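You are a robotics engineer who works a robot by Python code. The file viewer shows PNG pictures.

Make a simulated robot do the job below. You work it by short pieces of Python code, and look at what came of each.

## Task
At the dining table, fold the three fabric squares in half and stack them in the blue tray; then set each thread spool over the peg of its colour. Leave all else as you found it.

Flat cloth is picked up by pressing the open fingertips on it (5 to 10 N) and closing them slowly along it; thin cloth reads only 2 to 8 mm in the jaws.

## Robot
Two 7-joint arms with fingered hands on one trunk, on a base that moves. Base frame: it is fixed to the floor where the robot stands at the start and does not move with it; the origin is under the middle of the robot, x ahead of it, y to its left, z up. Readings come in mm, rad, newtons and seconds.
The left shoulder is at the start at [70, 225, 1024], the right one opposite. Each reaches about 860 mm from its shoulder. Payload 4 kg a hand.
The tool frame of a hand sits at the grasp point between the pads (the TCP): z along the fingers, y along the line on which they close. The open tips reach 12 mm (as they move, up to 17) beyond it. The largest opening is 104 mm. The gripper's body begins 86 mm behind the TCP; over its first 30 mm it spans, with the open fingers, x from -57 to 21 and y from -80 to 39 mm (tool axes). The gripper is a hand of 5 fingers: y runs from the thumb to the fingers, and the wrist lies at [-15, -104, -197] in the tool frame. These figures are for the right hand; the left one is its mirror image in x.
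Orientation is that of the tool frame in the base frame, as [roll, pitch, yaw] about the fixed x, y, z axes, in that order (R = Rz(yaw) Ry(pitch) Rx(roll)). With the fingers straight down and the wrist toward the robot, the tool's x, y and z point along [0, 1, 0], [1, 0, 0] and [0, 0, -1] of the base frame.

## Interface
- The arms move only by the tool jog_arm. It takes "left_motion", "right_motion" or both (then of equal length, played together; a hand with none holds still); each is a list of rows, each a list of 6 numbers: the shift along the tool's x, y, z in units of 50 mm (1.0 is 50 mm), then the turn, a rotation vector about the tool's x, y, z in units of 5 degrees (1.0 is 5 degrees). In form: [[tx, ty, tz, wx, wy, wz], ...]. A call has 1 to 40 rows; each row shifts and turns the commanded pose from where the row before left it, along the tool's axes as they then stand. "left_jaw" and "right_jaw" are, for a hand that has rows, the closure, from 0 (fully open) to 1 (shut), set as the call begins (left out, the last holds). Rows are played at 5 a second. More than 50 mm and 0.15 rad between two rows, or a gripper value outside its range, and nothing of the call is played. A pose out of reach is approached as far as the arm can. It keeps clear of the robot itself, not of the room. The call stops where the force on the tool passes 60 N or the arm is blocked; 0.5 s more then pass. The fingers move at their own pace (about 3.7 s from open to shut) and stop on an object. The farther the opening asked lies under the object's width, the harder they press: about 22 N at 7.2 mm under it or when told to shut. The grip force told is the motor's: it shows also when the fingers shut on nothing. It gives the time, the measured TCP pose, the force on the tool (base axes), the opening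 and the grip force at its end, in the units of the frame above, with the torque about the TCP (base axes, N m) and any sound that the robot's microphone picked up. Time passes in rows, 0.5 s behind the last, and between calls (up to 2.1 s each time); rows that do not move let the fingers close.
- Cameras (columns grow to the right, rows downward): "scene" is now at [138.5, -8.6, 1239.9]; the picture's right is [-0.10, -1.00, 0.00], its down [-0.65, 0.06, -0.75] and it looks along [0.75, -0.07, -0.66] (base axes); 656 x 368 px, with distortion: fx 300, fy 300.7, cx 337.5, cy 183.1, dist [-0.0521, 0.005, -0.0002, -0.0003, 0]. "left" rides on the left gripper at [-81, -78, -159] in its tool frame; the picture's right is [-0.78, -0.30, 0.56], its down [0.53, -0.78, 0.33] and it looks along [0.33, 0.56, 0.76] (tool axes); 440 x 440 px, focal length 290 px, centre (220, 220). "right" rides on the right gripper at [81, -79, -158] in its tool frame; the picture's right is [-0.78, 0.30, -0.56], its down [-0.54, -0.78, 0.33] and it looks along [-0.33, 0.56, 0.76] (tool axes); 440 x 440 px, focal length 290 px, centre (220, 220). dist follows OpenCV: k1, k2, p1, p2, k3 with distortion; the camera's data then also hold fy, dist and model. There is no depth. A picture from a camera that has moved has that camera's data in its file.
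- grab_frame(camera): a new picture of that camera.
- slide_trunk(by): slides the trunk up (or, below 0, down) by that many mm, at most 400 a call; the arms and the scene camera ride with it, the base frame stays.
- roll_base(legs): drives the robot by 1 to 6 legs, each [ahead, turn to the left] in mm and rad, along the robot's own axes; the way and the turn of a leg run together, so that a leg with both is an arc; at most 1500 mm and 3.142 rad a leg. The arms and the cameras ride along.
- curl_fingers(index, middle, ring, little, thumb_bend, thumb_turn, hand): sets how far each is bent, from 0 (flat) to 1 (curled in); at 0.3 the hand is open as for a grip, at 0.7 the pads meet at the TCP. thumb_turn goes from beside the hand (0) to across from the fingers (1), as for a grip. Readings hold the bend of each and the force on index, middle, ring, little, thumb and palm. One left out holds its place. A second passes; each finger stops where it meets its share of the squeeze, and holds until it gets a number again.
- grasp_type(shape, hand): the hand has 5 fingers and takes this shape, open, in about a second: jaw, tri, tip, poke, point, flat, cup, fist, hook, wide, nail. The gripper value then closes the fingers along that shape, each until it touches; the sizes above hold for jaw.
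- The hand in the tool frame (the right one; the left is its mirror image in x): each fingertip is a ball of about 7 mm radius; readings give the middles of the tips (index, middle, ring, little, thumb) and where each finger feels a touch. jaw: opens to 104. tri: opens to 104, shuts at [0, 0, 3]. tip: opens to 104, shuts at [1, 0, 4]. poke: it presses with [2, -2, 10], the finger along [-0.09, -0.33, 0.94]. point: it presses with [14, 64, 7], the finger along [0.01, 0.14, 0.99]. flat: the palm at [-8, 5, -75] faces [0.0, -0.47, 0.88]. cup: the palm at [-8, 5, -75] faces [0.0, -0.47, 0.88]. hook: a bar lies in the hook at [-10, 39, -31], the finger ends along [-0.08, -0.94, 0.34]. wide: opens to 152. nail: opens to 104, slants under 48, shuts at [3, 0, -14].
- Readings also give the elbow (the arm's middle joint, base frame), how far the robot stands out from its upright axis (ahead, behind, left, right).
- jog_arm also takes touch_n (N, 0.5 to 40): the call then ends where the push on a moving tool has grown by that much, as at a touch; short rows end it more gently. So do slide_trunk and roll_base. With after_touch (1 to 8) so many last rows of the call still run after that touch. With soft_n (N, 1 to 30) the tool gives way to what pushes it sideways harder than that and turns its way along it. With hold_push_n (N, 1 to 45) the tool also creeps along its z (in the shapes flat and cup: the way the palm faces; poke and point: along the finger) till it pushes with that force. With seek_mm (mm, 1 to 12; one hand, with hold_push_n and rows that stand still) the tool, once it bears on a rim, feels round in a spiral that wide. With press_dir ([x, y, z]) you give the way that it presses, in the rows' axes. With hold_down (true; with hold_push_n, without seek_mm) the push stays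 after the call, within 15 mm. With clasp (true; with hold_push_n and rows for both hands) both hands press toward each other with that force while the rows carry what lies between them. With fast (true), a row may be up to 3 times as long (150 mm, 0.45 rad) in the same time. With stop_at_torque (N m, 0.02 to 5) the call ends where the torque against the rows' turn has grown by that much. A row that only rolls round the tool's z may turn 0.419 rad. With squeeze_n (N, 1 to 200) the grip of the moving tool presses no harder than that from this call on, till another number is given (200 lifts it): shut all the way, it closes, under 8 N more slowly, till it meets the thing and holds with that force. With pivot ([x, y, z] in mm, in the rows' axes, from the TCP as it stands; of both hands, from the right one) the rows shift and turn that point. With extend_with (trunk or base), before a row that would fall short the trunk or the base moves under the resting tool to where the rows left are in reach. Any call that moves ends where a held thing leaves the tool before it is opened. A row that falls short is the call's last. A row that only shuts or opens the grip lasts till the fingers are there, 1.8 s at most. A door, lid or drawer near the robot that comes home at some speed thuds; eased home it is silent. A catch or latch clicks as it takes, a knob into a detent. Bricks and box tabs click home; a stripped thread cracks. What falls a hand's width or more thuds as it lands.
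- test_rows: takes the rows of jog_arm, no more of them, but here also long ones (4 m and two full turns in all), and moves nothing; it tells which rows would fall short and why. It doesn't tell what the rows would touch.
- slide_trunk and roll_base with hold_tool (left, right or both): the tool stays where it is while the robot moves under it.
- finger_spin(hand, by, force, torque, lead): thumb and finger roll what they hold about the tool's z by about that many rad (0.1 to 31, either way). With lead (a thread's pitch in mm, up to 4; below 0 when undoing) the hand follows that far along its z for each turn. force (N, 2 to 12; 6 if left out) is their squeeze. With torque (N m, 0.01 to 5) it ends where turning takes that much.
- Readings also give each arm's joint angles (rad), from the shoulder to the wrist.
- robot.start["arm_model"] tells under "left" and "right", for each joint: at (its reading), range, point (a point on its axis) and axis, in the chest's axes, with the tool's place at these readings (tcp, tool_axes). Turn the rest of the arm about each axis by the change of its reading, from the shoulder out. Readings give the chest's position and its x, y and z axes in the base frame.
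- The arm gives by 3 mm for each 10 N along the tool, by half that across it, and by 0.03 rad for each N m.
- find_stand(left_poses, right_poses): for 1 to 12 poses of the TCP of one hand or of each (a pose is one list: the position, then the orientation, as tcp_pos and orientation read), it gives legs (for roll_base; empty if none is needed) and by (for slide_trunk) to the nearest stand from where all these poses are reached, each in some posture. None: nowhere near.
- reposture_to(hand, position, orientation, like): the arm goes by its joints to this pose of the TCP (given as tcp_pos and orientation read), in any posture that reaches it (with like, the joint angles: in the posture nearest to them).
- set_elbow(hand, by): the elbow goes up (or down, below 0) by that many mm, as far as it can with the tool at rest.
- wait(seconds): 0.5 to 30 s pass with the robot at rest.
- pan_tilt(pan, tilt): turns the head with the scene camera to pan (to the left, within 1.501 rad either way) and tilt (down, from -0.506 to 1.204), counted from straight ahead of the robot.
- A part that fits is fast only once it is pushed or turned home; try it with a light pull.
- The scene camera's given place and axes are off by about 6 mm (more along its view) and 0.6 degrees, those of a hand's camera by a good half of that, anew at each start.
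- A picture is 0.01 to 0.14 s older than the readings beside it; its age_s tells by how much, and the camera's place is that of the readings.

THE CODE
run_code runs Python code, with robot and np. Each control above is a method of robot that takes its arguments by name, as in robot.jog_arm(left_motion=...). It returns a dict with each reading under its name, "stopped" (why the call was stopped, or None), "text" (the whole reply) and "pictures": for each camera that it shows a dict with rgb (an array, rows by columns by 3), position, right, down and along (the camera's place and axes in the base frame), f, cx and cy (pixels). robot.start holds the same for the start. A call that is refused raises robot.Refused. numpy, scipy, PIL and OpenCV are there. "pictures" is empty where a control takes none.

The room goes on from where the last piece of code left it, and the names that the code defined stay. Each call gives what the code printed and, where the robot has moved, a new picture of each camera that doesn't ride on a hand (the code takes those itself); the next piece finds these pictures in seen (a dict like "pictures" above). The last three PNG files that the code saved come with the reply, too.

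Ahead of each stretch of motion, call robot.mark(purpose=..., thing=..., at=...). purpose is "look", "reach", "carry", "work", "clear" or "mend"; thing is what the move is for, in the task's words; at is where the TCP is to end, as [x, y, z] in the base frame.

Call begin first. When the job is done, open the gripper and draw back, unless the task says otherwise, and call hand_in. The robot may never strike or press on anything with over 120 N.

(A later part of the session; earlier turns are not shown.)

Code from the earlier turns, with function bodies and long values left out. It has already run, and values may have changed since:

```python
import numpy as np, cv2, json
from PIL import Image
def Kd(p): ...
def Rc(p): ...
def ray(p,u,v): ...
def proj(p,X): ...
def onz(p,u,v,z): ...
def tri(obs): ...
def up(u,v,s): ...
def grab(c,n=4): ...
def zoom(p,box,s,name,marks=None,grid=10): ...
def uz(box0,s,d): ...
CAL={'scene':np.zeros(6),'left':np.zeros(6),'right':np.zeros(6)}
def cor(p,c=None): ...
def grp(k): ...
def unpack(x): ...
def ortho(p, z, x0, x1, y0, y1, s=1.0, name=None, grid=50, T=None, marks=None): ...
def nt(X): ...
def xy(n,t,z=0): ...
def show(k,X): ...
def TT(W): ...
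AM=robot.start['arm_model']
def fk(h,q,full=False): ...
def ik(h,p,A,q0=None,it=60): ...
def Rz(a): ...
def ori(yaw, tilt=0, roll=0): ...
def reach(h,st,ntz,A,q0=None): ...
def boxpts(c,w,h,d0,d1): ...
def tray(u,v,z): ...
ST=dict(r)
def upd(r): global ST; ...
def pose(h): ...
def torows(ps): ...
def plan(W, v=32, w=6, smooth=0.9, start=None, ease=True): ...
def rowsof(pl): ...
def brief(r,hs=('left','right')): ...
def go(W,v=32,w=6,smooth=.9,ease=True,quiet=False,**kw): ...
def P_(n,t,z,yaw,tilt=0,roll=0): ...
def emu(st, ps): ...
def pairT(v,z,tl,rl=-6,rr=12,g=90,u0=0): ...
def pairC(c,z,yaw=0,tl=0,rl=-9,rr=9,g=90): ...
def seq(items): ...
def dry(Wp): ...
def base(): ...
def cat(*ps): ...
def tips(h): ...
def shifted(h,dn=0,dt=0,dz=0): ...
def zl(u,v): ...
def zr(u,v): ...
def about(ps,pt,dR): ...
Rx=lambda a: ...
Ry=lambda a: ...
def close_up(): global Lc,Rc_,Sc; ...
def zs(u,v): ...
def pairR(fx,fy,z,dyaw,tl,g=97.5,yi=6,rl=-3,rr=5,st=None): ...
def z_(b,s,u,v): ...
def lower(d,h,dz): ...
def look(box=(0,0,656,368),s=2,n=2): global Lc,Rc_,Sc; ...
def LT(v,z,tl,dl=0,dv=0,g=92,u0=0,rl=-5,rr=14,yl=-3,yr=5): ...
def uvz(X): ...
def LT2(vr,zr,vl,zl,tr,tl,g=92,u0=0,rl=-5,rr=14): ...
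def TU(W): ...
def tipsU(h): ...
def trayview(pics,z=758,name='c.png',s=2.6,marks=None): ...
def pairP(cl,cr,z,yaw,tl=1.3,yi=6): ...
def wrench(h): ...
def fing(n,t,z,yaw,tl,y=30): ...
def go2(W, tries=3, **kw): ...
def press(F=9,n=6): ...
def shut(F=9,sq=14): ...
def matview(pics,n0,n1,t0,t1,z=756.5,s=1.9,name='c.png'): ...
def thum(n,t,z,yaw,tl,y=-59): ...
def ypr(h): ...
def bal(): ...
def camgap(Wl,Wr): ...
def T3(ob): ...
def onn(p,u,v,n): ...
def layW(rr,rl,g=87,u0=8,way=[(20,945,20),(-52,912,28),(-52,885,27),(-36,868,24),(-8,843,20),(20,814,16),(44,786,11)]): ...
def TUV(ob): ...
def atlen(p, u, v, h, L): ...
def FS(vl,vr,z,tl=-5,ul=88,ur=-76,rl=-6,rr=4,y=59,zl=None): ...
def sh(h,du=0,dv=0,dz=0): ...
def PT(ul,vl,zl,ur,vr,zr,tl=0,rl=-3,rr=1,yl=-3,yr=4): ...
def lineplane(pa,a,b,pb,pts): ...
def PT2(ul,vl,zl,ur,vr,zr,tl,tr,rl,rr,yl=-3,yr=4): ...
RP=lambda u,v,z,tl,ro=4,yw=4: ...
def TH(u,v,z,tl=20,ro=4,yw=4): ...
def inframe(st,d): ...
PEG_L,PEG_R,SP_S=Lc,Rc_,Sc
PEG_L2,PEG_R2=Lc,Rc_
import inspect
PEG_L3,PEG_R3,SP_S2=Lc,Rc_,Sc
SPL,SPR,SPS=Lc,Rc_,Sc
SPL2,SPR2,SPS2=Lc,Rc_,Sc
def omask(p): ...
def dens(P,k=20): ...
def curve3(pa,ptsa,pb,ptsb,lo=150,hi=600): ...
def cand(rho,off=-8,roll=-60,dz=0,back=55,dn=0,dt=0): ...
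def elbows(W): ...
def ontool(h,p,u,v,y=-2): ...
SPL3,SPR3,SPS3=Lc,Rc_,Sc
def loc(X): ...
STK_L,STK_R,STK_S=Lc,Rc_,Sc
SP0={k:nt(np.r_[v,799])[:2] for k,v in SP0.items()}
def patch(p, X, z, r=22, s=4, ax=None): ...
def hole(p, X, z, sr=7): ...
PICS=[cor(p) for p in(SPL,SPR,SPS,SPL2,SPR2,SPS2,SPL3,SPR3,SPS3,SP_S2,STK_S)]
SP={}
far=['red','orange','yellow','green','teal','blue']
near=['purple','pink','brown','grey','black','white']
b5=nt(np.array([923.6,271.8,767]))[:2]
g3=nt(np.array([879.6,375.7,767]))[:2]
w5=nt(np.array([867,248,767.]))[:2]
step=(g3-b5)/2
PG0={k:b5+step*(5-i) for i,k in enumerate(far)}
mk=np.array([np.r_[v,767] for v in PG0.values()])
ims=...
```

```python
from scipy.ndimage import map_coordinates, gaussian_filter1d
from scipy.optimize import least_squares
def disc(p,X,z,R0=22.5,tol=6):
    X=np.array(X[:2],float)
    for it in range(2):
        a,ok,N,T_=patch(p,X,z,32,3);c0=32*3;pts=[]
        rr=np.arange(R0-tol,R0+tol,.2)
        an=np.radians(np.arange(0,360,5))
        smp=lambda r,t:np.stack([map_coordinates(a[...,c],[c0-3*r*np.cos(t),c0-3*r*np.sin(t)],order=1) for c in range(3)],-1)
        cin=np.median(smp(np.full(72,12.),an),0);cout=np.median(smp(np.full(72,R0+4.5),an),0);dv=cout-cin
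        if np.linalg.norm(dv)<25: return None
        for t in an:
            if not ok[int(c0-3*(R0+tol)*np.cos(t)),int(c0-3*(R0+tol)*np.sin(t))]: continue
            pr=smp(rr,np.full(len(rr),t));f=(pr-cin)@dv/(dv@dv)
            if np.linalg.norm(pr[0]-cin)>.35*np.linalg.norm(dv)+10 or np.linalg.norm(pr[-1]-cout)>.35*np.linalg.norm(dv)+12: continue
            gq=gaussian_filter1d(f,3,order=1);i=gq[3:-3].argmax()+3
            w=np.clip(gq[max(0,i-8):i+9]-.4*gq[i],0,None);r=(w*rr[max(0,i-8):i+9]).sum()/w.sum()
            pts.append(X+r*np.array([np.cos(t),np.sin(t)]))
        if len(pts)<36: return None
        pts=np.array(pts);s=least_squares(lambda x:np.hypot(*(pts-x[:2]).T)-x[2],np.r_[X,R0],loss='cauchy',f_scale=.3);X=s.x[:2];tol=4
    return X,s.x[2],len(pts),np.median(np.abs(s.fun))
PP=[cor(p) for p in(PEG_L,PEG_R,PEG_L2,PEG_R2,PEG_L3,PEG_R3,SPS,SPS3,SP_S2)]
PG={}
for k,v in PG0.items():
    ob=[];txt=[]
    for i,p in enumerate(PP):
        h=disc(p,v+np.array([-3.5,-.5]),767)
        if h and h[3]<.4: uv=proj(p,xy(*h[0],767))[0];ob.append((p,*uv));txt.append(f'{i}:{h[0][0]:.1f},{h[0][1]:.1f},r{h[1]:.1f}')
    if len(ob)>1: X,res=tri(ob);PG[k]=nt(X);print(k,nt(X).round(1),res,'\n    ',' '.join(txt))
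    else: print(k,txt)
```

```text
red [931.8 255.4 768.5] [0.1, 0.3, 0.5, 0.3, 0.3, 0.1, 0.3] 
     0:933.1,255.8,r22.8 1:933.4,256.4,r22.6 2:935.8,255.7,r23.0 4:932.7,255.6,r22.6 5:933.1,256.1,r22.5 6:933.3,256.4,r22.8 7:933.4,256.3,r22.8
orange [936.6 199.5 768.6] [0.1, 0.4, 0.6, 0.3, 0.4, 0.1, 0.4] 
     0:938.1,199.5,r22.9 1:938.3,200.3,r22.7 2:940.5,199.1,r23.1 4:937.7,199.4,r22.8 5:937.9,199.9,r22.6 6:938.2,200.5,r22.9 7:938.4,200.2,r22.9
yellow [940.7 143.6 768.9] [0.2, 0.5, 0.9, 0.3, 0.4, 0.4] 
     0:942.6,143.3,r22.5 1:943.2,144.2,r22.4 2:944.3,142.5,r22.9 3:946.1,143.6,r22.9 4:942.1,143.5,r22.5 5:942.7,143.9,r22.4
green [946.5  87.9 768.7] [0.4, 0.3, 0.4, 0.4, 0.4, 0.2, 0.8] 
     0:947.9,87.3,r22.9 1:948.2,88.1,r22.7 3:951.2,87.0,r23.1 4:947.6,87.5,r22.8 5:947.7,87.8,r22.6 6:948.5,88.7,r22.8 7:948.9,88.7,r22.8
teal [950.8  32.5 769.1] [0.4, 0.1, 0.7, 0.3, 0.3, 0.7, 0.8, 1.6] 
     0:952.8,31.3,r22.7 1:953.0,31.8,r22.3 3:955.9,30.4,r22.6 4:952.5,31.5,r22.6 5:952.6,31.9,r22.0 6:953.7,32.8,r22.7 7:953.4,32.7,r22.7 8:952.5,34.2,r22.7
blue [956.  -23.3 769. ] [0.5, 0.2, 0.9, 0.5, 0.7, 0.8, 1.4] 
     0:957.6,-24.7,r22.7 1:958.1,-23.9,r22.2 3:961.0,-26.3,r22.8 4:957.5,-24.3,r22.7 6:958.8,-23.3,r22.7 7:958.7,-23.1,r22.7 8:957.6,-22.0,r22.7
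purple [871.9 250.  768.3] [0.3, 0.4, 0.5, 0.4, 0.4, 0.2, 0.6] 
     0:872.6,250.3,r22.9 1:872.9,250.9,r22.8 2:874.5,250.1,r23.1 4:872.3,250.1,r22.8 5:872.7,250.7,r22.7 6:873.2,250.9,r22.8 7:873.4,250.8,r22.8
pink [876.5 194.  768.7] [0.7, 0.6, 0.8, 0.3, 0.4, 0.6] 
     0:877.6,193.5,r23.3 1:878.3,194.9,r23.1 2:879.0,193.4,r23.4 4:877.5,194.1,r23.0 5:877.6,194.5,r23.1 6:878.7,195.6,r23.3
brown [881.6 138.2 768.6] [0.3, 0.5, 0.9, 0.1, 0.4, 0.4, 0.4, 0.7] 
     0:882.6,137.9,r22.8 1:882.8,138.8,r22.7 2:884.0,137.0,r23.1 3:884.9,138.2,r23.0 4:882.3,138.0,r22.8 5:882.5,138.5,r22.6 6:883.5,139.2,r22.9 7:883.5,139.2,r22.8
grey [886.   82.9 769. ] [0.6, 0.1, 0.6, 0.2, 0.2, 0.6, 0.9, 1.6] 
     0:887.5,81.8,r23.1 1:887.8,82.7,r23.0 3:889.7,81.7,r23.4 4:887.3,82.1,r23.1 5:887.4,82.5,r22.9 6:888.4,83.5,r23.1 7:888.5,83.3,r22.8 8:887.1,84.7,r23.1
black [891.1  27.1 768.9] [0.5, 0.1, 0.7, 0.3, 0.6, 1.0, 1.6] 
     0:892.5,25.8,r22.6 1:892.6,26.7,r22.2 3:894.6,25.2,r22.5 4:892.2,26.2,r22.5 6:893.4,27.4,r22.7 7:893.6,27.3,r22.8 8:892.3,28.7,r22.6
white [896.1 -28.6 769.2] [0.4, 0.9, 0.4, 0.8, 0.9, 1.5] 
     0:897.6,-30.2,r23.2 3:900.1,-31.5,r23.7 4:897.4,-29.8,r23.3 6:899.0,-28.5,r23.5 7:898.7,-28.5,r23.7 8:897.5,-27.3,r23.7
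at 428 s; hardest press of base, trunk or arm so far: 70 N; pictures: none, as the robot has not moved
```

```python
print(np.array(AM['right']['range']).round(2))
ks=list(PG);Am=np.array([[1,(far+near).index(k)%6,(far+near).index(k)//6] for k in ks],float);co=np.linalg.lstsq(Am,np.array([PG[k] for k in ks]),rcond=None)[0];print(co.round(2))
PGg={k:(Am[i]@co) for i,k in enumerate(ks)}
q0=np.array([1.5,0.,-1.7,1.5,.7,-1.4,1.8])
def feas(st,X,z,yaws):
    out=''
    for y in yaws:
        q,e,el=reach('right',st,(X[0],X[1],z),ori(y),q0)
        out+='x' if e>1 else ('~' if abs(q[5])>1.74 or q[3]<.45 else 'o')
    return out
yaws=range(-60,91,15);print(list(yaws))
for hd,cz in((10,1053),(20,1053),(20,1120),(28,1053),(28,1120)):
    st=(333,-47,hd,cz);print(hd,cz,{k:feas(st,SP[k],790,yaws) for k in('black','teal','orange','purple')},{k:feas(st,PGg[k],850,yaws) for k in('red','purple','blue')})
```

```text
[[-1.15  2.97]
 [-0.4   2.57]
 [-2.57  2.57]
 [ 0.03  2.51]
 [-2.86  2.86]
 [-2.01  2.01]
 [-3.    3.  ]]
[[931.66 255.22 768.46]
 [  4.83 -55.7    0.14]
 [-59.89  -5.35  -0.04]]
[-60, -45, -30, -15, 0, 15, 30, 45, 60, 75, 90]
10 1053 {'black': 'oooooooo~xx', 'teal': 'ooooooooooo', 'orange': 'ooooooooooo', 'purple': '~~ooooooooo'} {'red': 'xxxxxooooox', 'purple': 'xxxxooooooo', 'blue': '~~ooooooooo'}
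20 1053 {'black': 'oooooooooxx', 'teal': 'ooooooooooo', 'orange': 'ooooooooooo', 'purple': '~~ooooooooo'} {'red': 'xxxoooooooo', 'purple': 'xx~oooooooo', 'blue': '~~~oooooooo'}
20 1120 {'black': 'oooooooo~xx', 'teal': 'ooooooooooo', 'orange': 'ooooooooooo', 'purple': '~oooooooooo'} {'red': 'xxxoooooooo', 'purple': 'xxooooooooo', 'blue': '~~ooooooooo'}
28 1053 {'black': 'oooooooooxx', 'teal': 'ooooooooooo', 'orange': 'ooooooooooo', 'purple': '~~ooooooooo'} {'red': 'x~~oooooooo', 'purple': '~~~~ooooooo', 'blue': '~~~oooooooo'}
28 1120 {'black': 'oooooooooxx', 'teal': 'ooooooooooo', 'orange': 'ooooooooooo', 'purple': '~oooooooooo'} {'red': 'x~ooooooooo', 'purple': '~~~oooooooo', 'blue': '~~ooooooooo'}
at 428 s; hardest press of base, trunk or arm so far: 70 N; pictures: none, as the robot has not moved
```

```python
FS2=(333,-47,20,1053)
park=emu(FS2,P_(660,300,885,-18,22,-4))
n0,t0,hd=base();a=np.radians(hd)
def RF(fx,fy,z,dyaw,tl=0,ro=0): return P_(n0+fx*np.cos(a)-fy*np.sin(a),t0+fx*np.sin(a)+fy*np.cos(a),z,hd+dyaw,tl,ro)
ready=RF(490,-110,950,-15,4,0)
print(nt(park[0]),nt(ready[0]),camgap(park,ready))
mid={'left':(0.5*(pose('left')[0]+park[0])+np.array([0,0,20.]),park[1]),'right':(0.5*(pose('right')[0]+ready[0])+np.array([0,0,10.]),ready[1])}
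W={'left':[park],'right':[ready]}
eL=elbows({'left':W['left']});eR=elbows({'right':W['right']});r=dry(W)
```

```text
[ 641.55 -410.82  884.5 ] [ 341.47 -549.3   950.  ] (np.float64(305.0), array([208.7, 201.4, -94.5]))
   left elbow lowest [ 873. -157.  965.    0.] end [ 893.   -0. 1057.    0.] q [ 0.55  1.59 -0.66  2.41  1.31 -0.46  0.3 ]
   right elbow lowest [ 251. -475. 1076.    0.] end [  28. -481. 1083.    0.] q [ 1.66  0.61 -1.37  2.15  1.05 -1.86  1.65]
    ['every row is in reach']
at 428 s; hardest press of base, trunk or arm so far: 70 N; pictures: scene
```

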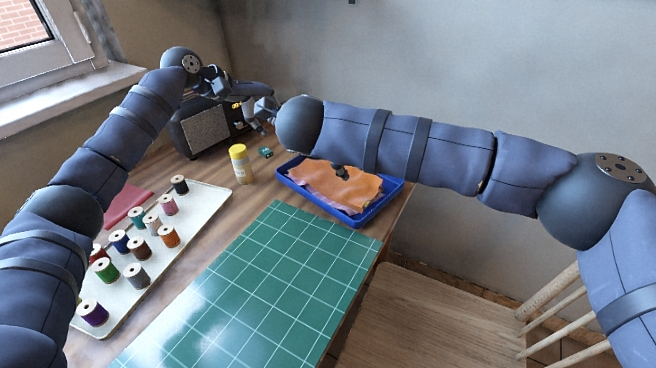

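```python
print('cabinet foot',nt(onz(cor(SP_S2),236,168,0)).round(),nt(onz(cor(SP_S2),178,150,0)).round())
for a_ in((640,300,890,-5,8),(650,310,890,0,10),(670,320,890,-3,10),(640,330,880,5,10)):
    park=emu(FS2,P_(*a_,-3));print(a_);elbows({'left':[park]})
```

```text
cabinet foot [972. 790.   0.] [ 949. 1136.    0.]
(640, 300, 890, -5, 8)
   left elbow lowest [ 872. -164.  972.    0.] end [ 897.  -37. 1024.    0.] q [ 0.81  1.43 -0.7   2.49  1.19 -1.04  0.68]
(650, 310, 890, 0, 10)
   left elbow lowest [ 868. -176.  972.    0.] end [ 897.  -38. 1021.    1.] q [ 0.79  1.42 -0.7   2.49  1.08 -1.05  0.79]
(670, 320, 890, -3, 10)
   left elbow lowest [ 873. -162.  971.    0.] end [ 896.  -50. 1011.    0.] q [ 0.81  1.38 -0.71  2.4   1.14 -1.03  0.66]
(640, 330, 880, 5, 10)
   left elbow lowest [ 869. -172.  972.    0.] end [ 895.  -17. 1039.    4.] q [ 0.73  1.51 -0.7   2.49  1.03 -0.99  0.86]
at 428 s; hardest press of base, trunk or arm so far: 70 N; pictures: none, as the robot has not moved
```

```python
park=emu(FS2,P_(660,330,890,-14,9,-3))
W={'left':[park],'right':[ready]}
eL=elbows({'left':W['left']});eR=elbows({'right':W['right']});r=dry(W)
if 'every row' in r['text'] and eL>930 and eR>1020:
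    robot.mark(purpose='clear',thing='orange fabric square',at=list(map(float,ready[0])))
    r=go(W,v=32,w=5,smooth=1.2)
    if not r['stopped'] and ST['right_elbow'][2]>1000 and ST['left_elbow'][2]>930:
        robot.mark(purpose='reach',thing='thread spools',at=list(map(float,xy(831,17,950))))
        r=upd(robot.roll_base(legs=[[0,1.72]]));brief(r);print(base())
        r=upd(robot.pan_tilt(pan=-.42,tilt=.72))
    look()
```

```text
left elbow lowest [ 872. -163.  971.    0.] end [ 896.  -31. 1027.    0.] q [ 0.77  1.45 -0.68  2.32  1.42 -0.91  0.29]
   right elbow lowest [ 251. -475. 1076.    0.] end [  28. -481. 1083.    0.] q [ 1.66  0.61 -1.37  2.15  1.05 -1.86  1.65]
    ['every row is in reach']
t 430.5 stopped None chest [331.5, 59.5, 1053.5] base [331.6, 57.2, -1.022]
  left nt [ 669.7 -414.4  890.7] F [0.6, 0.6, 1.1] w 22.8 g 0.0 ff [0.0, 0.0, 0.0, 0.1, 0.0, 0.1] elb [ 896.9   -33.46 1023.  ] q [0.789, 1.429, -0.686, 2.316, 1.403, -0.93, 0.307]
  right nt [ 341.2 -548.7  950. ] F [1.8, -0.2, 1.1] w 22.8 g 0.1 ff [0.0, 0.0, 0.0, 0.0, 0.0, 0.1] elb [  22.26 -472.56 1114.  ] q [1.785, 0.632, -1.503, 2.145, 1.114, -1.77, 1.698]
  > left joints allow a turn about the tool's z of: [3.491, -2.269]
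  > right joints allow a turn about the tool's z of: [1.92, -4.363]
  > hardest press of base, trunk or arm so far: 70 N
  > stops so far: 1
t 434.8 stopped None chest [331.3, 59.7, 1053.5] base [334.0, 60.2, 0.678]
  left nt [656.8 336.4 890.8] F [-0.7, -0.8, 1.4] w 22.8 g 0.0 ff [0.0, 0.0, 0.1, 0.0, 0.1, 0.0] elb [ 249.94  512.04 1024.  ] q [0.787, 1.433, -0.684, 2.316, 1.407, -0.929, 0.305]
  right nt [832.1  27.4 949.8] F [1.4, -0.1, 1.2] w 22.8 g 0.0 ff [0.0, 0.0, 0.0, 0.0, 0.0, 0.0] elb [ 798.11 -297.91 1114.  ] q [1.784, 0.628, -1.501, 2.143, 1.115, -1.772, 1.698]
  > hardest press of base, trunk or arm so far: 70 N
  > stops so far: 1
[336.38 -45.05  21.  ]
at 436 s; hardest press of base, trunk or arm so far: 70 N; pictures: scene, b.png, a.png
```

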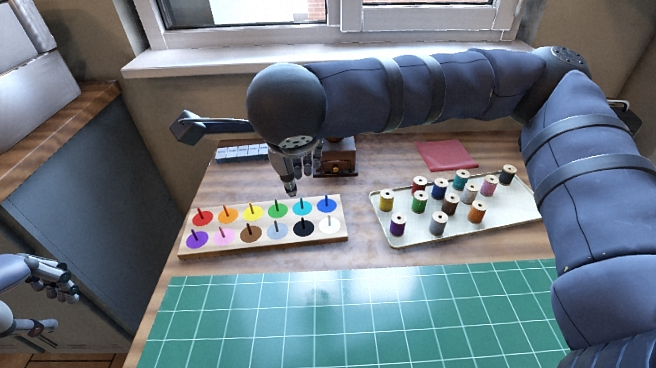

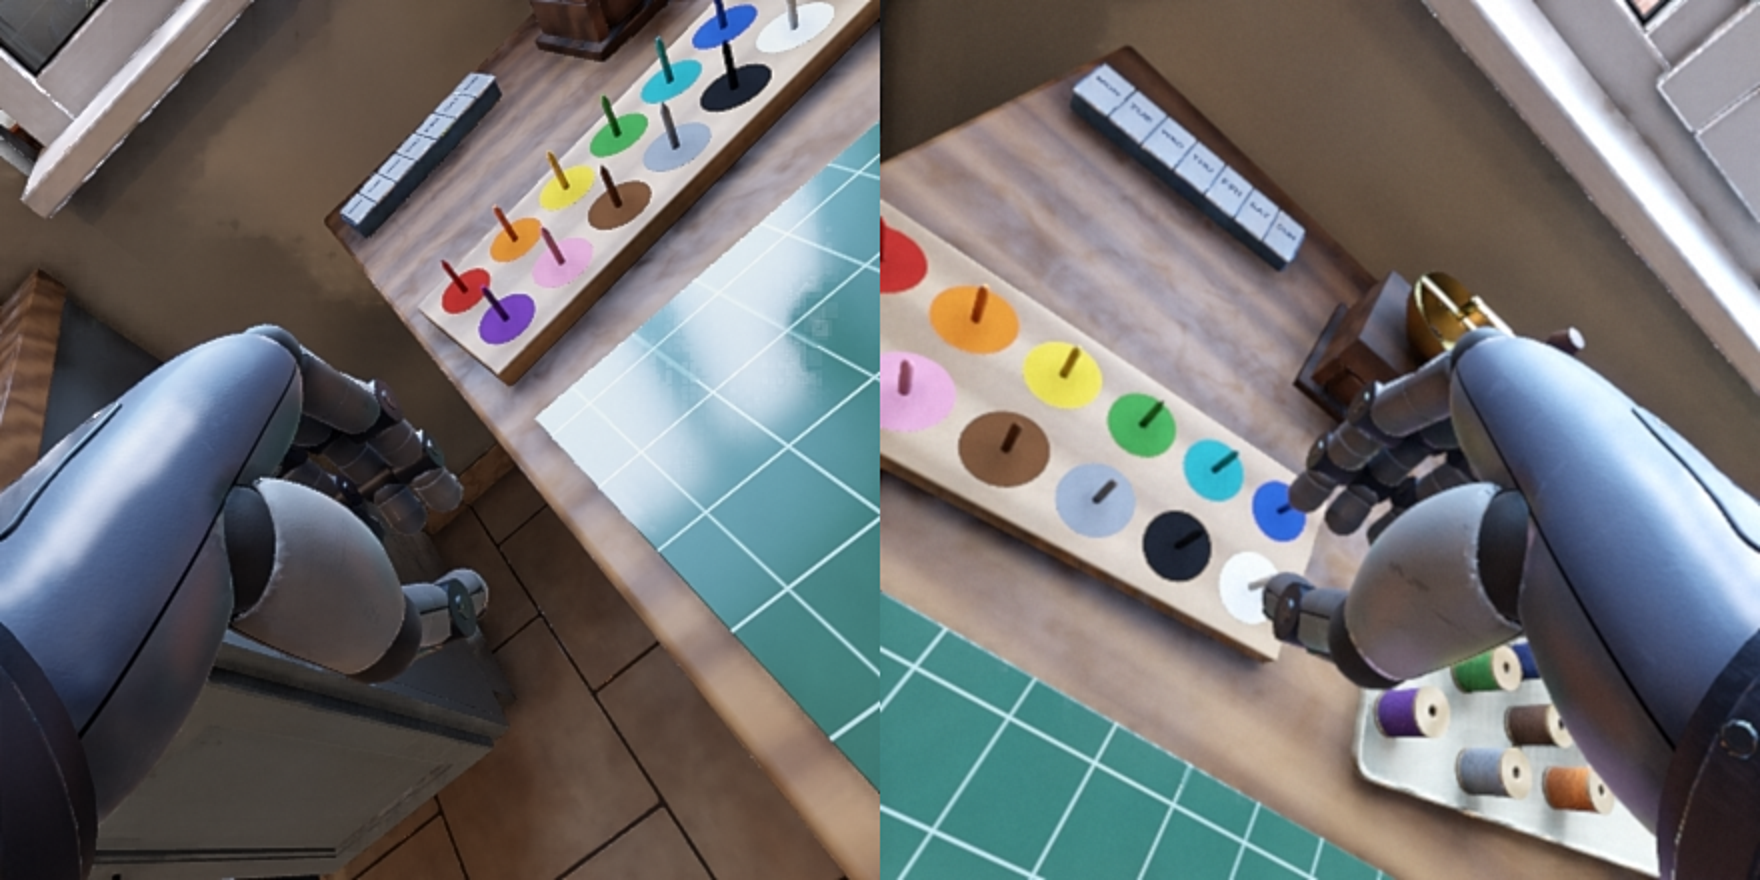

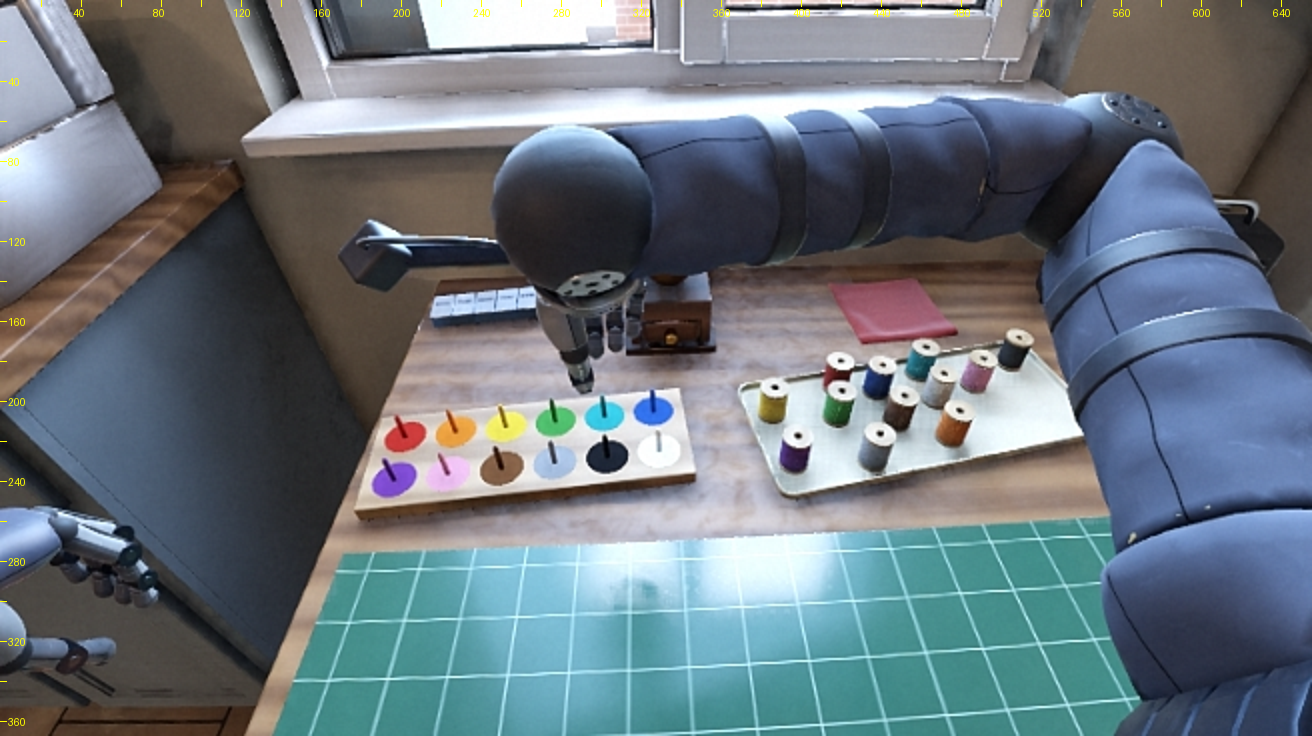

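```python
V0L=grab('left',6);V0R=grab('right',6);V0S=grab('scene',6)
for nm,p in(('L',V0L),('R',V0R),('S',V0S)):
    print(nm,end=' ')
    for k,v in PGg.items():
        h=disc(cor(p),v,768.7)
        if h and h[3]<.4: print(k,(h[0]-v[:2]).round(1),end=' ')
    print()
robot.mark(purpose='reach',thing='thread spools',at=list(map(float,pose('right')[0])))
r=upd(robot.grasp_type(shape='tri',hand='right'));brief(r,['right']);print(ST['right_fingertips'])
print([l for l in r['text'].split('\n') if 'right' in l and ('bend' in l or 'finger' in l or 'shape' in l)])
look()
```

```text
L red [ 0.2 -0.5] orange [ 0.2 -0.6] yellow [-0.4 -0.8] green [ 0.3 -0.8] teal [ 0.2 -0.7] blue [ 0.4 -0.7] purple [-0.3 -0.6] pink [-0.  -0.7] brown [-0.1 -0.8] grey [ 0.1 -0.7] black [-0.  -0.7] white [ 0.4 -0.7] 
R orange [-0.5  1. ] yellow [-0.5  1. ] green [-0.5  0.9] teal [-0.6  0.9] blue [-0.4  0.8] brown [-0.5  1. ] grey [-0.4  0.9] black [-0.5  1. ] white [-0.4  0.9] 
S red [0.3 1.1] orange [0.6 0.8] green [0.5 0.5] teal [0.6 0.7] blue [1.1 0.3] purple [-0.2  0.9] brown [0.2 0.7] grey [0.5 0.6] black [0.6 0.5] white [0.9 0.5] 
t 437.2 stopped None chest [331.4, 59.5, 1053.5] base [334.0, 60.2, 0.678]
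  right nt [832.2  27.1 949.8] F [1.4, -0.5, 1.9] w 96.6 g 0.0 ff [0.0, 0.1, 0.0, 0.0, 0.1, 0.1] elb [ 798.11 -297.91 1114.  ] q [1.784, 0.628, -1.501, 2.143, 1.115, -1.772, 1.698]
  > hardest press of base, trunk or arm so far: 70 N
  > stops so far: 1
[[9.6, 55.6, 3.6], [-8.6, 56.8, 3.9], [-25.0, -6.3, -52.7], [-35.6, -10.3, -57.6], [-0.2, -58.1, 1.8]]
['right_shape: tri', 'right_bend: [0.32, 0.32, 0.94, 0.93, 0.35, 0.98]', 'right_finger forces: [0.0, 0.1, 0.0, 0.0, 0.1, 0.1]', 'right_fingertips: [[9.6, 55.6, 3.6], [-8.6, 56.8, 3.9], [-25.0, -6.3, -52.7], [-35.6, -10.3, -57.6], [-0.2, -58.1, 1.8]]']
at 438 s; hardest press of base, trunk or arm so far: 70 N; pictures: scene, b.png, a.png
```

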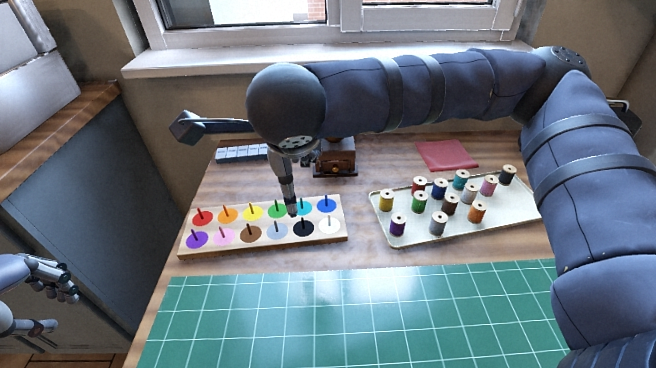

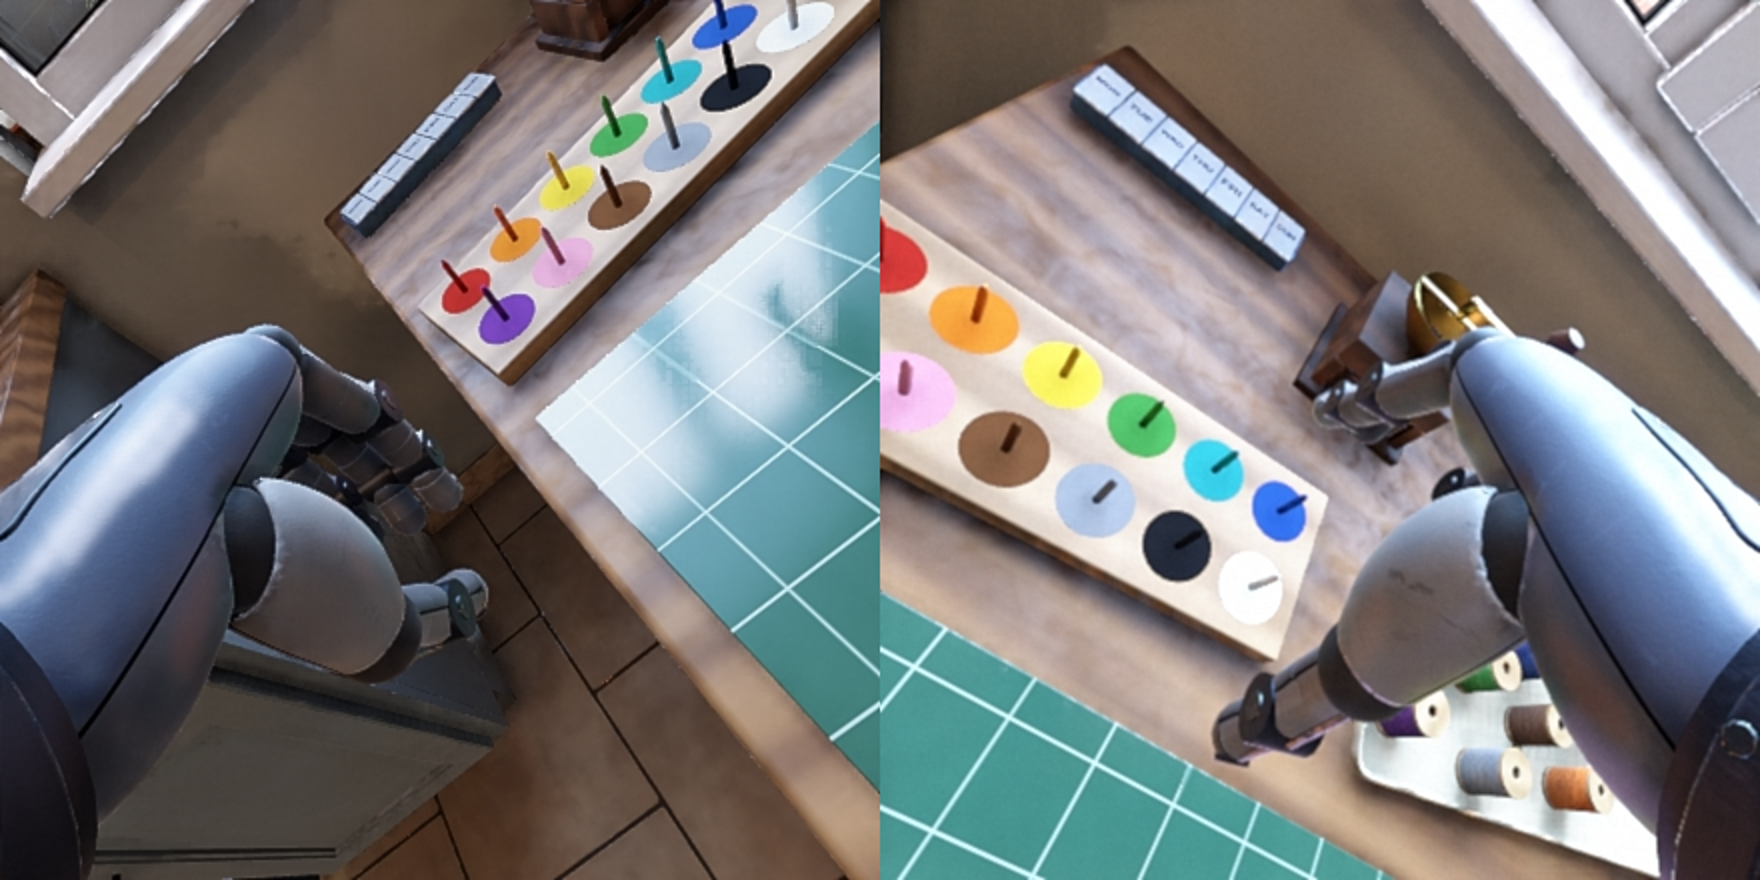

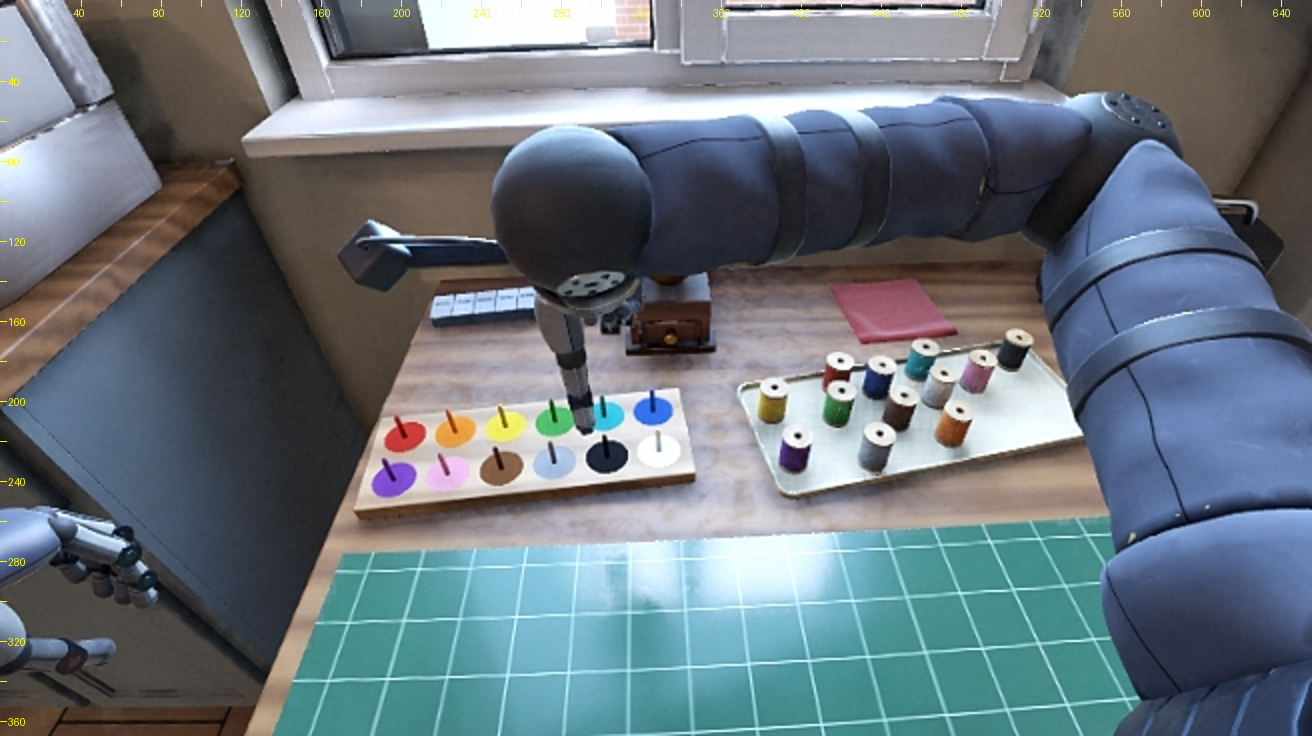

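```python
p=cor(V0L);mk=[proj(p,xy(*PGg[k][:2]+np.array([0.1,-.7]),z))[0] for k in('green','brown','grey','teal','black') for z in(768.7,790,795,800,805)]
zoom(V0L,(280,5,390,125),9,'a.png',marks=mk,grid=10)
p=cor(V0S);obs={}
for k,v in SP.items():
    h=hole(p,v,797)
    if h: obs[k]=h[0];print(k,h[0].round(1),(h[0]-v[:2]).round(1))
mk=[proj(p,xy(*obs[k],z))[0] for k in('purple','grey','orange') for z in(797,790,780,770,760,755)]
zoom(V0S,(375,190,500,250),12,'b.png',marks=mk,grid=10)
SPN={k:obs.get(k,SP[k][:2])+np.array([-.5,-.7]) for k in SP}
def clr(c,yaw,others,dist=54):
    a=np.radians(yaw);y=np.array([np.cos(a),np.sin(a)]);x=np.array([-y[1],y[0]]);h=dist/2
    P=[(c+9*x+(h+7)*y,8.5),(c-9*x+(h+7)*y,8.5),(c-(h+9)*y,9)]
    return min([np.linalg.norm(q-o)-r-16 for q,r in P for o in others]+[60])
def table(order):
    for i,k in enumerate(order):
        print(f'{k:7s} pick',[int(clr(SPN[k],y,[SPN[j] for j in order[i+1:]])) for y in range(-45,61,15)],' place',[int(clr(PGg[k][:2],y,[PGg[j][:2] for j in order[:i]])) for y in range(-15,61,15)])
print(list(range(-45,61,15)),list(range(-15,61,15)))
table(['purple','grey','brown','pink','black','white','red','orange','yellow','green','teal','blue'])
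print()
table(['purple','yellow','grey','green','red','orange','brown','blue','white','teal','pink','black'])
```

```text
black [1029.6 -485.1] [1.1 2.1]
green [ 948.4 -236.6] [-1.6  1.6]
grey [ 881.8 -260.4] [0.  1.9]
orange [ 909.5 -358. ] [0.7 1.7]
pink [ 993.2 -422.2] [0.2 1.9]
purple [ 884.2 -173.6] [-0.5  1.7]
red [ 999.2 -248.2] [0.7 0.8]
white [ 969.8 -363.9] [-0.4  1.8]
yellow [ 958.2 -162. ] [-0.3  1.4]
brown [ 936.4 -305. ] [-4.   2.6]
blue [ 988.8 -296.3] [-0.3  0.7]
teal [1018.3 -360. ] [0.2 0.9]
[-45, -30, -15, 0, 15, 30, 45, 60] [-15, 0, 15, 30, 45, 60]
purple  pick [28, 20, 16, 15, 16, 15, 19, 26]  place [60, 60, 60, 60, 60, 60]
grey    pick [11, 11, 11, 11, 12, 11, 12, 17]  place [60, 60, 60, 60, 60, 60]
brown   pick [8, 1, -5, -6, -5, -6, 0, -1]  place [21, 30, 35, 27, 17, 8]
pink    pick [7, 15, 21, 29, 20, 12, 8, 7]  place [21, 30, 27, 18, 9, 1]
black   pick [60, 60, 60, 60, 60, 60, 60, 60]  place [30, 36, 27, 18, 9, 1]
white   pick [3, -4, -10, -9, -10, -8, -1, 7]  place [30, 36, 27, 18, 9, 1]
red     pick [3, -4, -8, -6, 1, 10, 2, -6]  place [4, 0, 0, 6, 14, 22]
orange  pick [55, 50, 49, 45, 41, 41, 41, 41]  place [4, 0, 0, 6, 9, 1]
yellow  pick [27, 36, 45, 54, 44, 35, 26, 19]  place [4, 0, 0, 6, 9, 1]
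green   pick [12, 13, 18, 26, 35, 44, 49, 40]  place [4, 0, 0, 6, 9, 1]
teal    pick [13, 20, 29, 39, 48, 42, 33, 24]  place [4, 0, 0, 6, 9, 1]
blue    pick [60, 60, 60, 60, 60, 60, 60, 60]  place [4, 0, 0, 6, 9, 1]

purple  pick [28, 20, 16, 15, 16, 15, 19, 26]  place [60, 60, 60, 60, 60, 60]
yellow  pick [27, 36, 45, 53, 44, 35, 26, 19]  place [60, 60, 60, 60, 60, 60]
grey    pick [11, 11, 11, 11, 12, 11, 12, 17]  place [39, 31, 25, 22, 23, 22]
green   pick [-3, -7, -5, -7, -5, 2, 11, 12]  place [4, 0, 0, 6, 9, 1]
red     pick [8, 17, 26, 29, 20, 11, 2, -6]  place [4, 0, 0, 6, 14, 24]
orange  pick [7, 2, 1, 2, 1, 3, 0, 1]  place [21, 30, 27, 18, 9, 1]
brown   pick [8, 1, -5, -6, -5, -6, 0, 7]  place [0, 1, 0, 1, 7, 8]
blue    pick [10, 14, 21, 30, 35, 26, 17, 11]  place [60, 60, 60, 60, 60, 55]
white   pick [3, -4, -10, -9, -10, -8, -1, 7]  place [0, 1, 0, 1, 7, 15]
teal    pick [28, 38, 46, 38, 28, 19, 11, 6]  place [21, 30, 27, 18, 9, 1]
pink    pick [12, 15, 21, 29, 38, 47, 47, 37]  place [0, 1, 0, 1, 7, 1]
black   pick [60, 60, 60, 60, 60, 60, 60, 60]  place [0, 1, 0, 1, 7, 1]
at 438 s; hardest press of base, trunk or arm so far: 70 N; pictures: a.png, b.png
```

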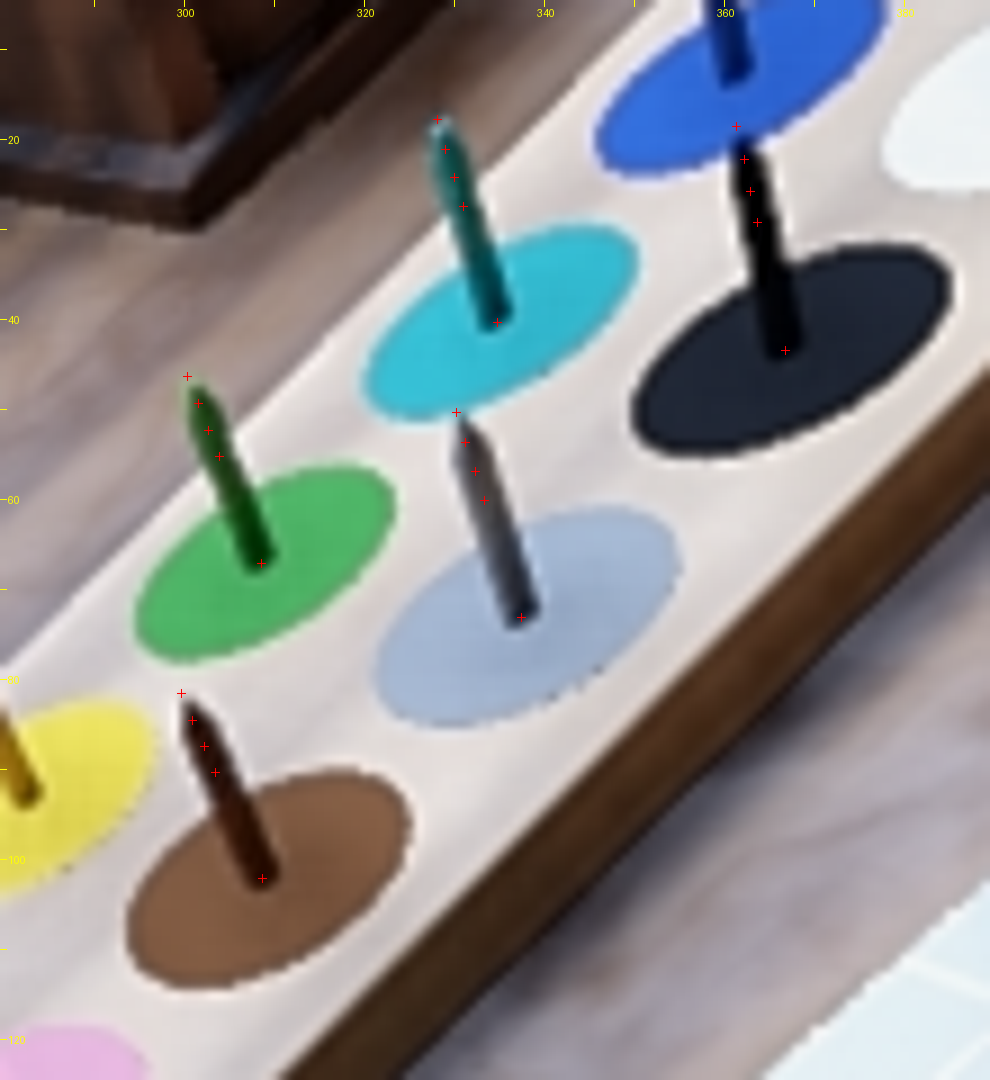

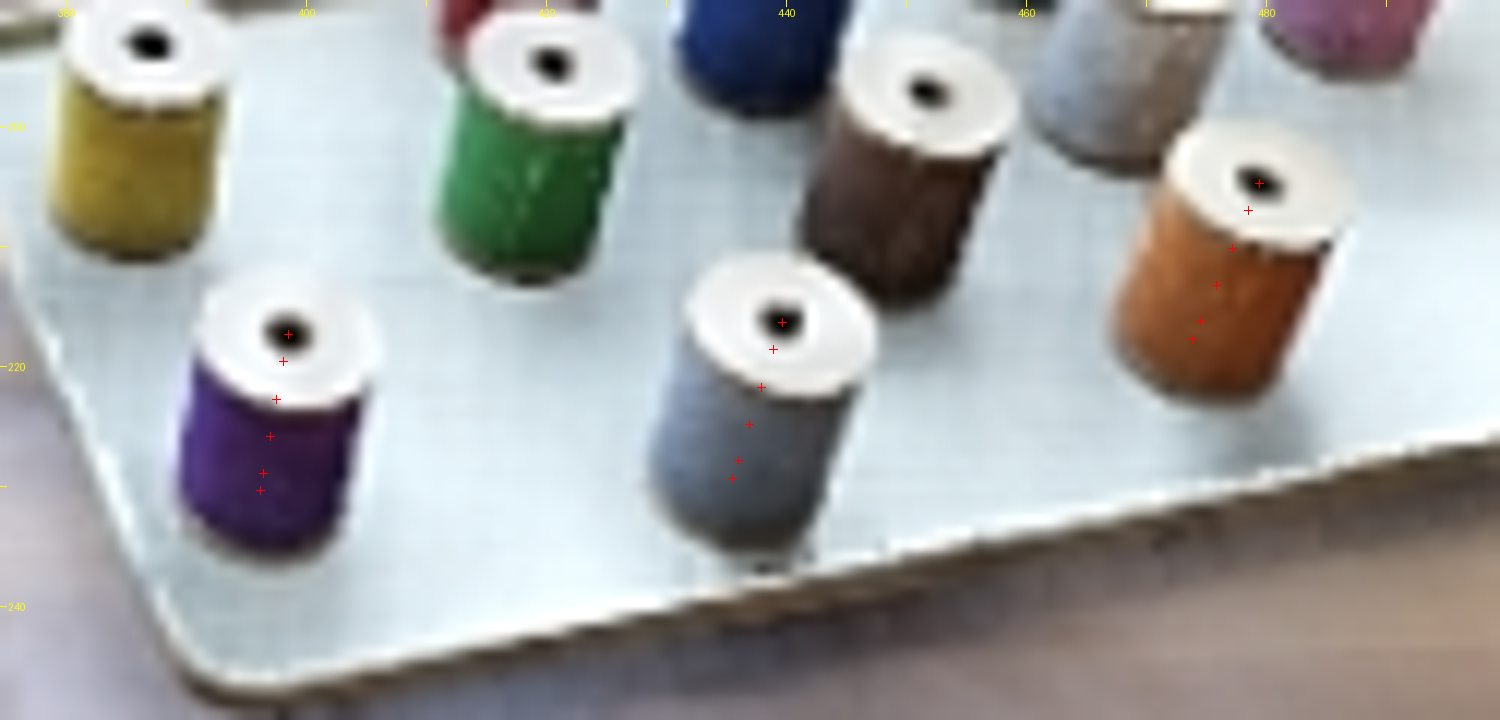

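```python
import random,functools
names=list(SPN);PY=list(range(-40,51,5));QY=list(range(-15,56,5))
CP={(a,b):np.array([clr(SPN[a],y,[SPN[b]]) for y in PY]) for a in names for b in names if a!=b}
CQ={(a,b):np.array([clr(PGg[a][:2],y,[PGg[b][:2]]) for y in QY]) for a in names for b in names if a!=b}
def ev(o,show=False):
    tot=0;out=[]
    for i,k in enumerate(o):
        cp=np.min([CP[k,j] for j in o[i+1:]]+[np.full(len(PY),60)],0);cq=np.min([CQ[k,j] for j in o[:i]]+[np.full(len(QY),60)],0)
        nat=5+PGg[k][1]/10;natp=5+(SPN[k][1]+170)/15
        a=np.maximum(0,16-cp)**2+((np.array(PY)-natp)/12)**2;b=np.maximum(0,16-cq)**2+((np.array(QY)-nat)/10)**2
        tot+=a.min()+b.min();out.append((k,PY[a.argmin()],int(cp[a.argmin()]),QY[b.argmin()],int(cq[b.argmin()])))
    return (tot,out)
random.seed(1);best=None
for rep in range(6):
    o=names[:];random.shuffle(o);c=ev(o)[0]
    for it in range(2500):
        o2=o[:];x=o2.pop(random.randrange(12));o2.insert(random.randrange(12),x);c2=ev(o2)[0]
        if c2<c or random.random()<np.exp((c-c2)/(30*(1-it/2500)+.1)): o,c=o2,c2
    if best is None or c<best[0]: best=ev(o)
print(best[0]);[print(x) for x in best[1]]
```

```text
176.68866477348774
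('black', -15, 28, 10, 60)
('teal', -40, 9, 45, 14)
('white', 35, 15, 0, 31)
('blue', -40, 13, 40, 11)
('brown', -5, 20, 20, 60)
('grey', -15, 14, 15, 27)
('purple', 5, 16, 30, 60)
('green', 50, 14, 45, 14)
('pink', -10, 50, 25, 21)
('yellow', 5, 55, 45, 14)
('orange', -10, 60, 45, 14)
('red', 0, 60, 45, 14)
at 438 s; hardest press of base, trunk or arm so far: 70 N; pictures: none, as the robot has not moved
```

```python
for o in(['purple','black','pink','teal','white','blue','brown','grey','green','yellow','orange','red'],['purple','black','pink','teal','white','blue','orange','brown','grey','green','yellow','red'],['purple','grey','black','pink','teal','white','blue','brown','green','yellow','orange','red']):
    print(ev(o))
def gated(W,zmin=950):
    r=robot.test_rows(**{h+'_motion':torows([pose(h)]+x) for h,x in W.items()})
    ok='every row' in r['text']
    if not ok: print(r['text'].split('\n')[0])
    return ok and elbows(W)>zmin
c=SPN['purple']
W={'right':[P_(865,-120,890,5),P_(c[0],c[1],845,5)]}
if gated(W):
    robot.mark(purpose='reach',thing='purple thread spool',at=list(map(float,xy(c[0],c[1],790))))
    r=go(W,v=[32,22],right_jaw=.6);print(ST['right_fingertips'],ypr('right'))
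    look(n=4)
```

```text
(np.float64(176.68866477348777), [('purple', 5, 16, 30, 60), ('black', -15, 28, 10, 60), ('pink', -10, 28, 25, 21), ('teal', -40, 9, 45, 14), ('white', 35, 15, 0, 31), ('blue', -40, 13, 40, 11), ('brown', -5, 20, 20, 24), ('grey', -15, 14, 15, 27), ('green', 50, 14, 45, 14), ('yellow', 5, 55, 45, 14), ('orange', -10, 60, 45, 14), ('red', 0, 60, 45, 14)])
(np.float64(190.02936665963105), [('purple', 5, 16, 30, 60), ('black', -15, 28, 10, 60), ('pink', -10, 28, 25, 21), ('teal', -40, 9, 45, 14), ('white', 35, 15, 0, 31), ('blue', -40, 13, 40, 11), ('orange', -10, 26, 45, 14), ('brown', -5, 20, 20, 24), ('grey', -15, 14, 15, 27), ('green', 50, 14, 45, 14), ('yellow', 5, 55, 40, 11), ('red', 0, 60, 45, 14)])
(np.float64(183.83572838558828), [('purple', 5, 16, 30, 60), ('grey', -10, 13, 15, 60), ('black', -15, 28, 10, 30), ('pink', -10, 28, 25, 21), ('teal', -40, 9, 45, 14), ('white', 35, 15, 0, 31), ('blue', -40, 13, 40, 11), ('brown', -5, 31, 20, 24), ('green', 50, 14, 45, 14), ('yellow', 5, 55, 45, 14), ('orange', -10, 60, 45, 14), ('red', 0, 60, 45, 14)])
   right elbow lowest [ 683. -493. 1053.    0.] end [ 683. -493. 1053.    0.] q [ 1.58  1.35 -1.62  2.29  0.92 -1.34  1.31]
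t 442.6 stopped None chest [331.5, 59.5, 1056.2] base [334.0, 60.2, 0.678]
  right nt [ 883.4 -174.6  844.3] F [-0.2, -0.6, -0.3] w 40.1 g 0.1 ff [0.0, 0.0, 0.2, 0.0, 0.0, 0.0] elb [ 679.62 -492.99 1053.  ] q [1.534, 1.347, -1.587, 2.286, 0.911, -1.333, 1.306]
  > right joints allow a turn about the tool's z of: [1.745, -4.014]
  > hardest press of base, trunk or arm so far: 70 N
  > stops so far: 1
[[8.8, 28.1, 3.9], [-9.3, 28.3, 4.0], [-25.3, -7.5, -55.2], [-35.6, -7.8, -61.2], [-0.2, -28.9, 3.1]] (np.float64(5.03), np.float64(0.09), np.float64(0.0))
at 443 s; hardest press of base, trunk or arm so far: 70 N; pictures: scene, b.png, a.png
```

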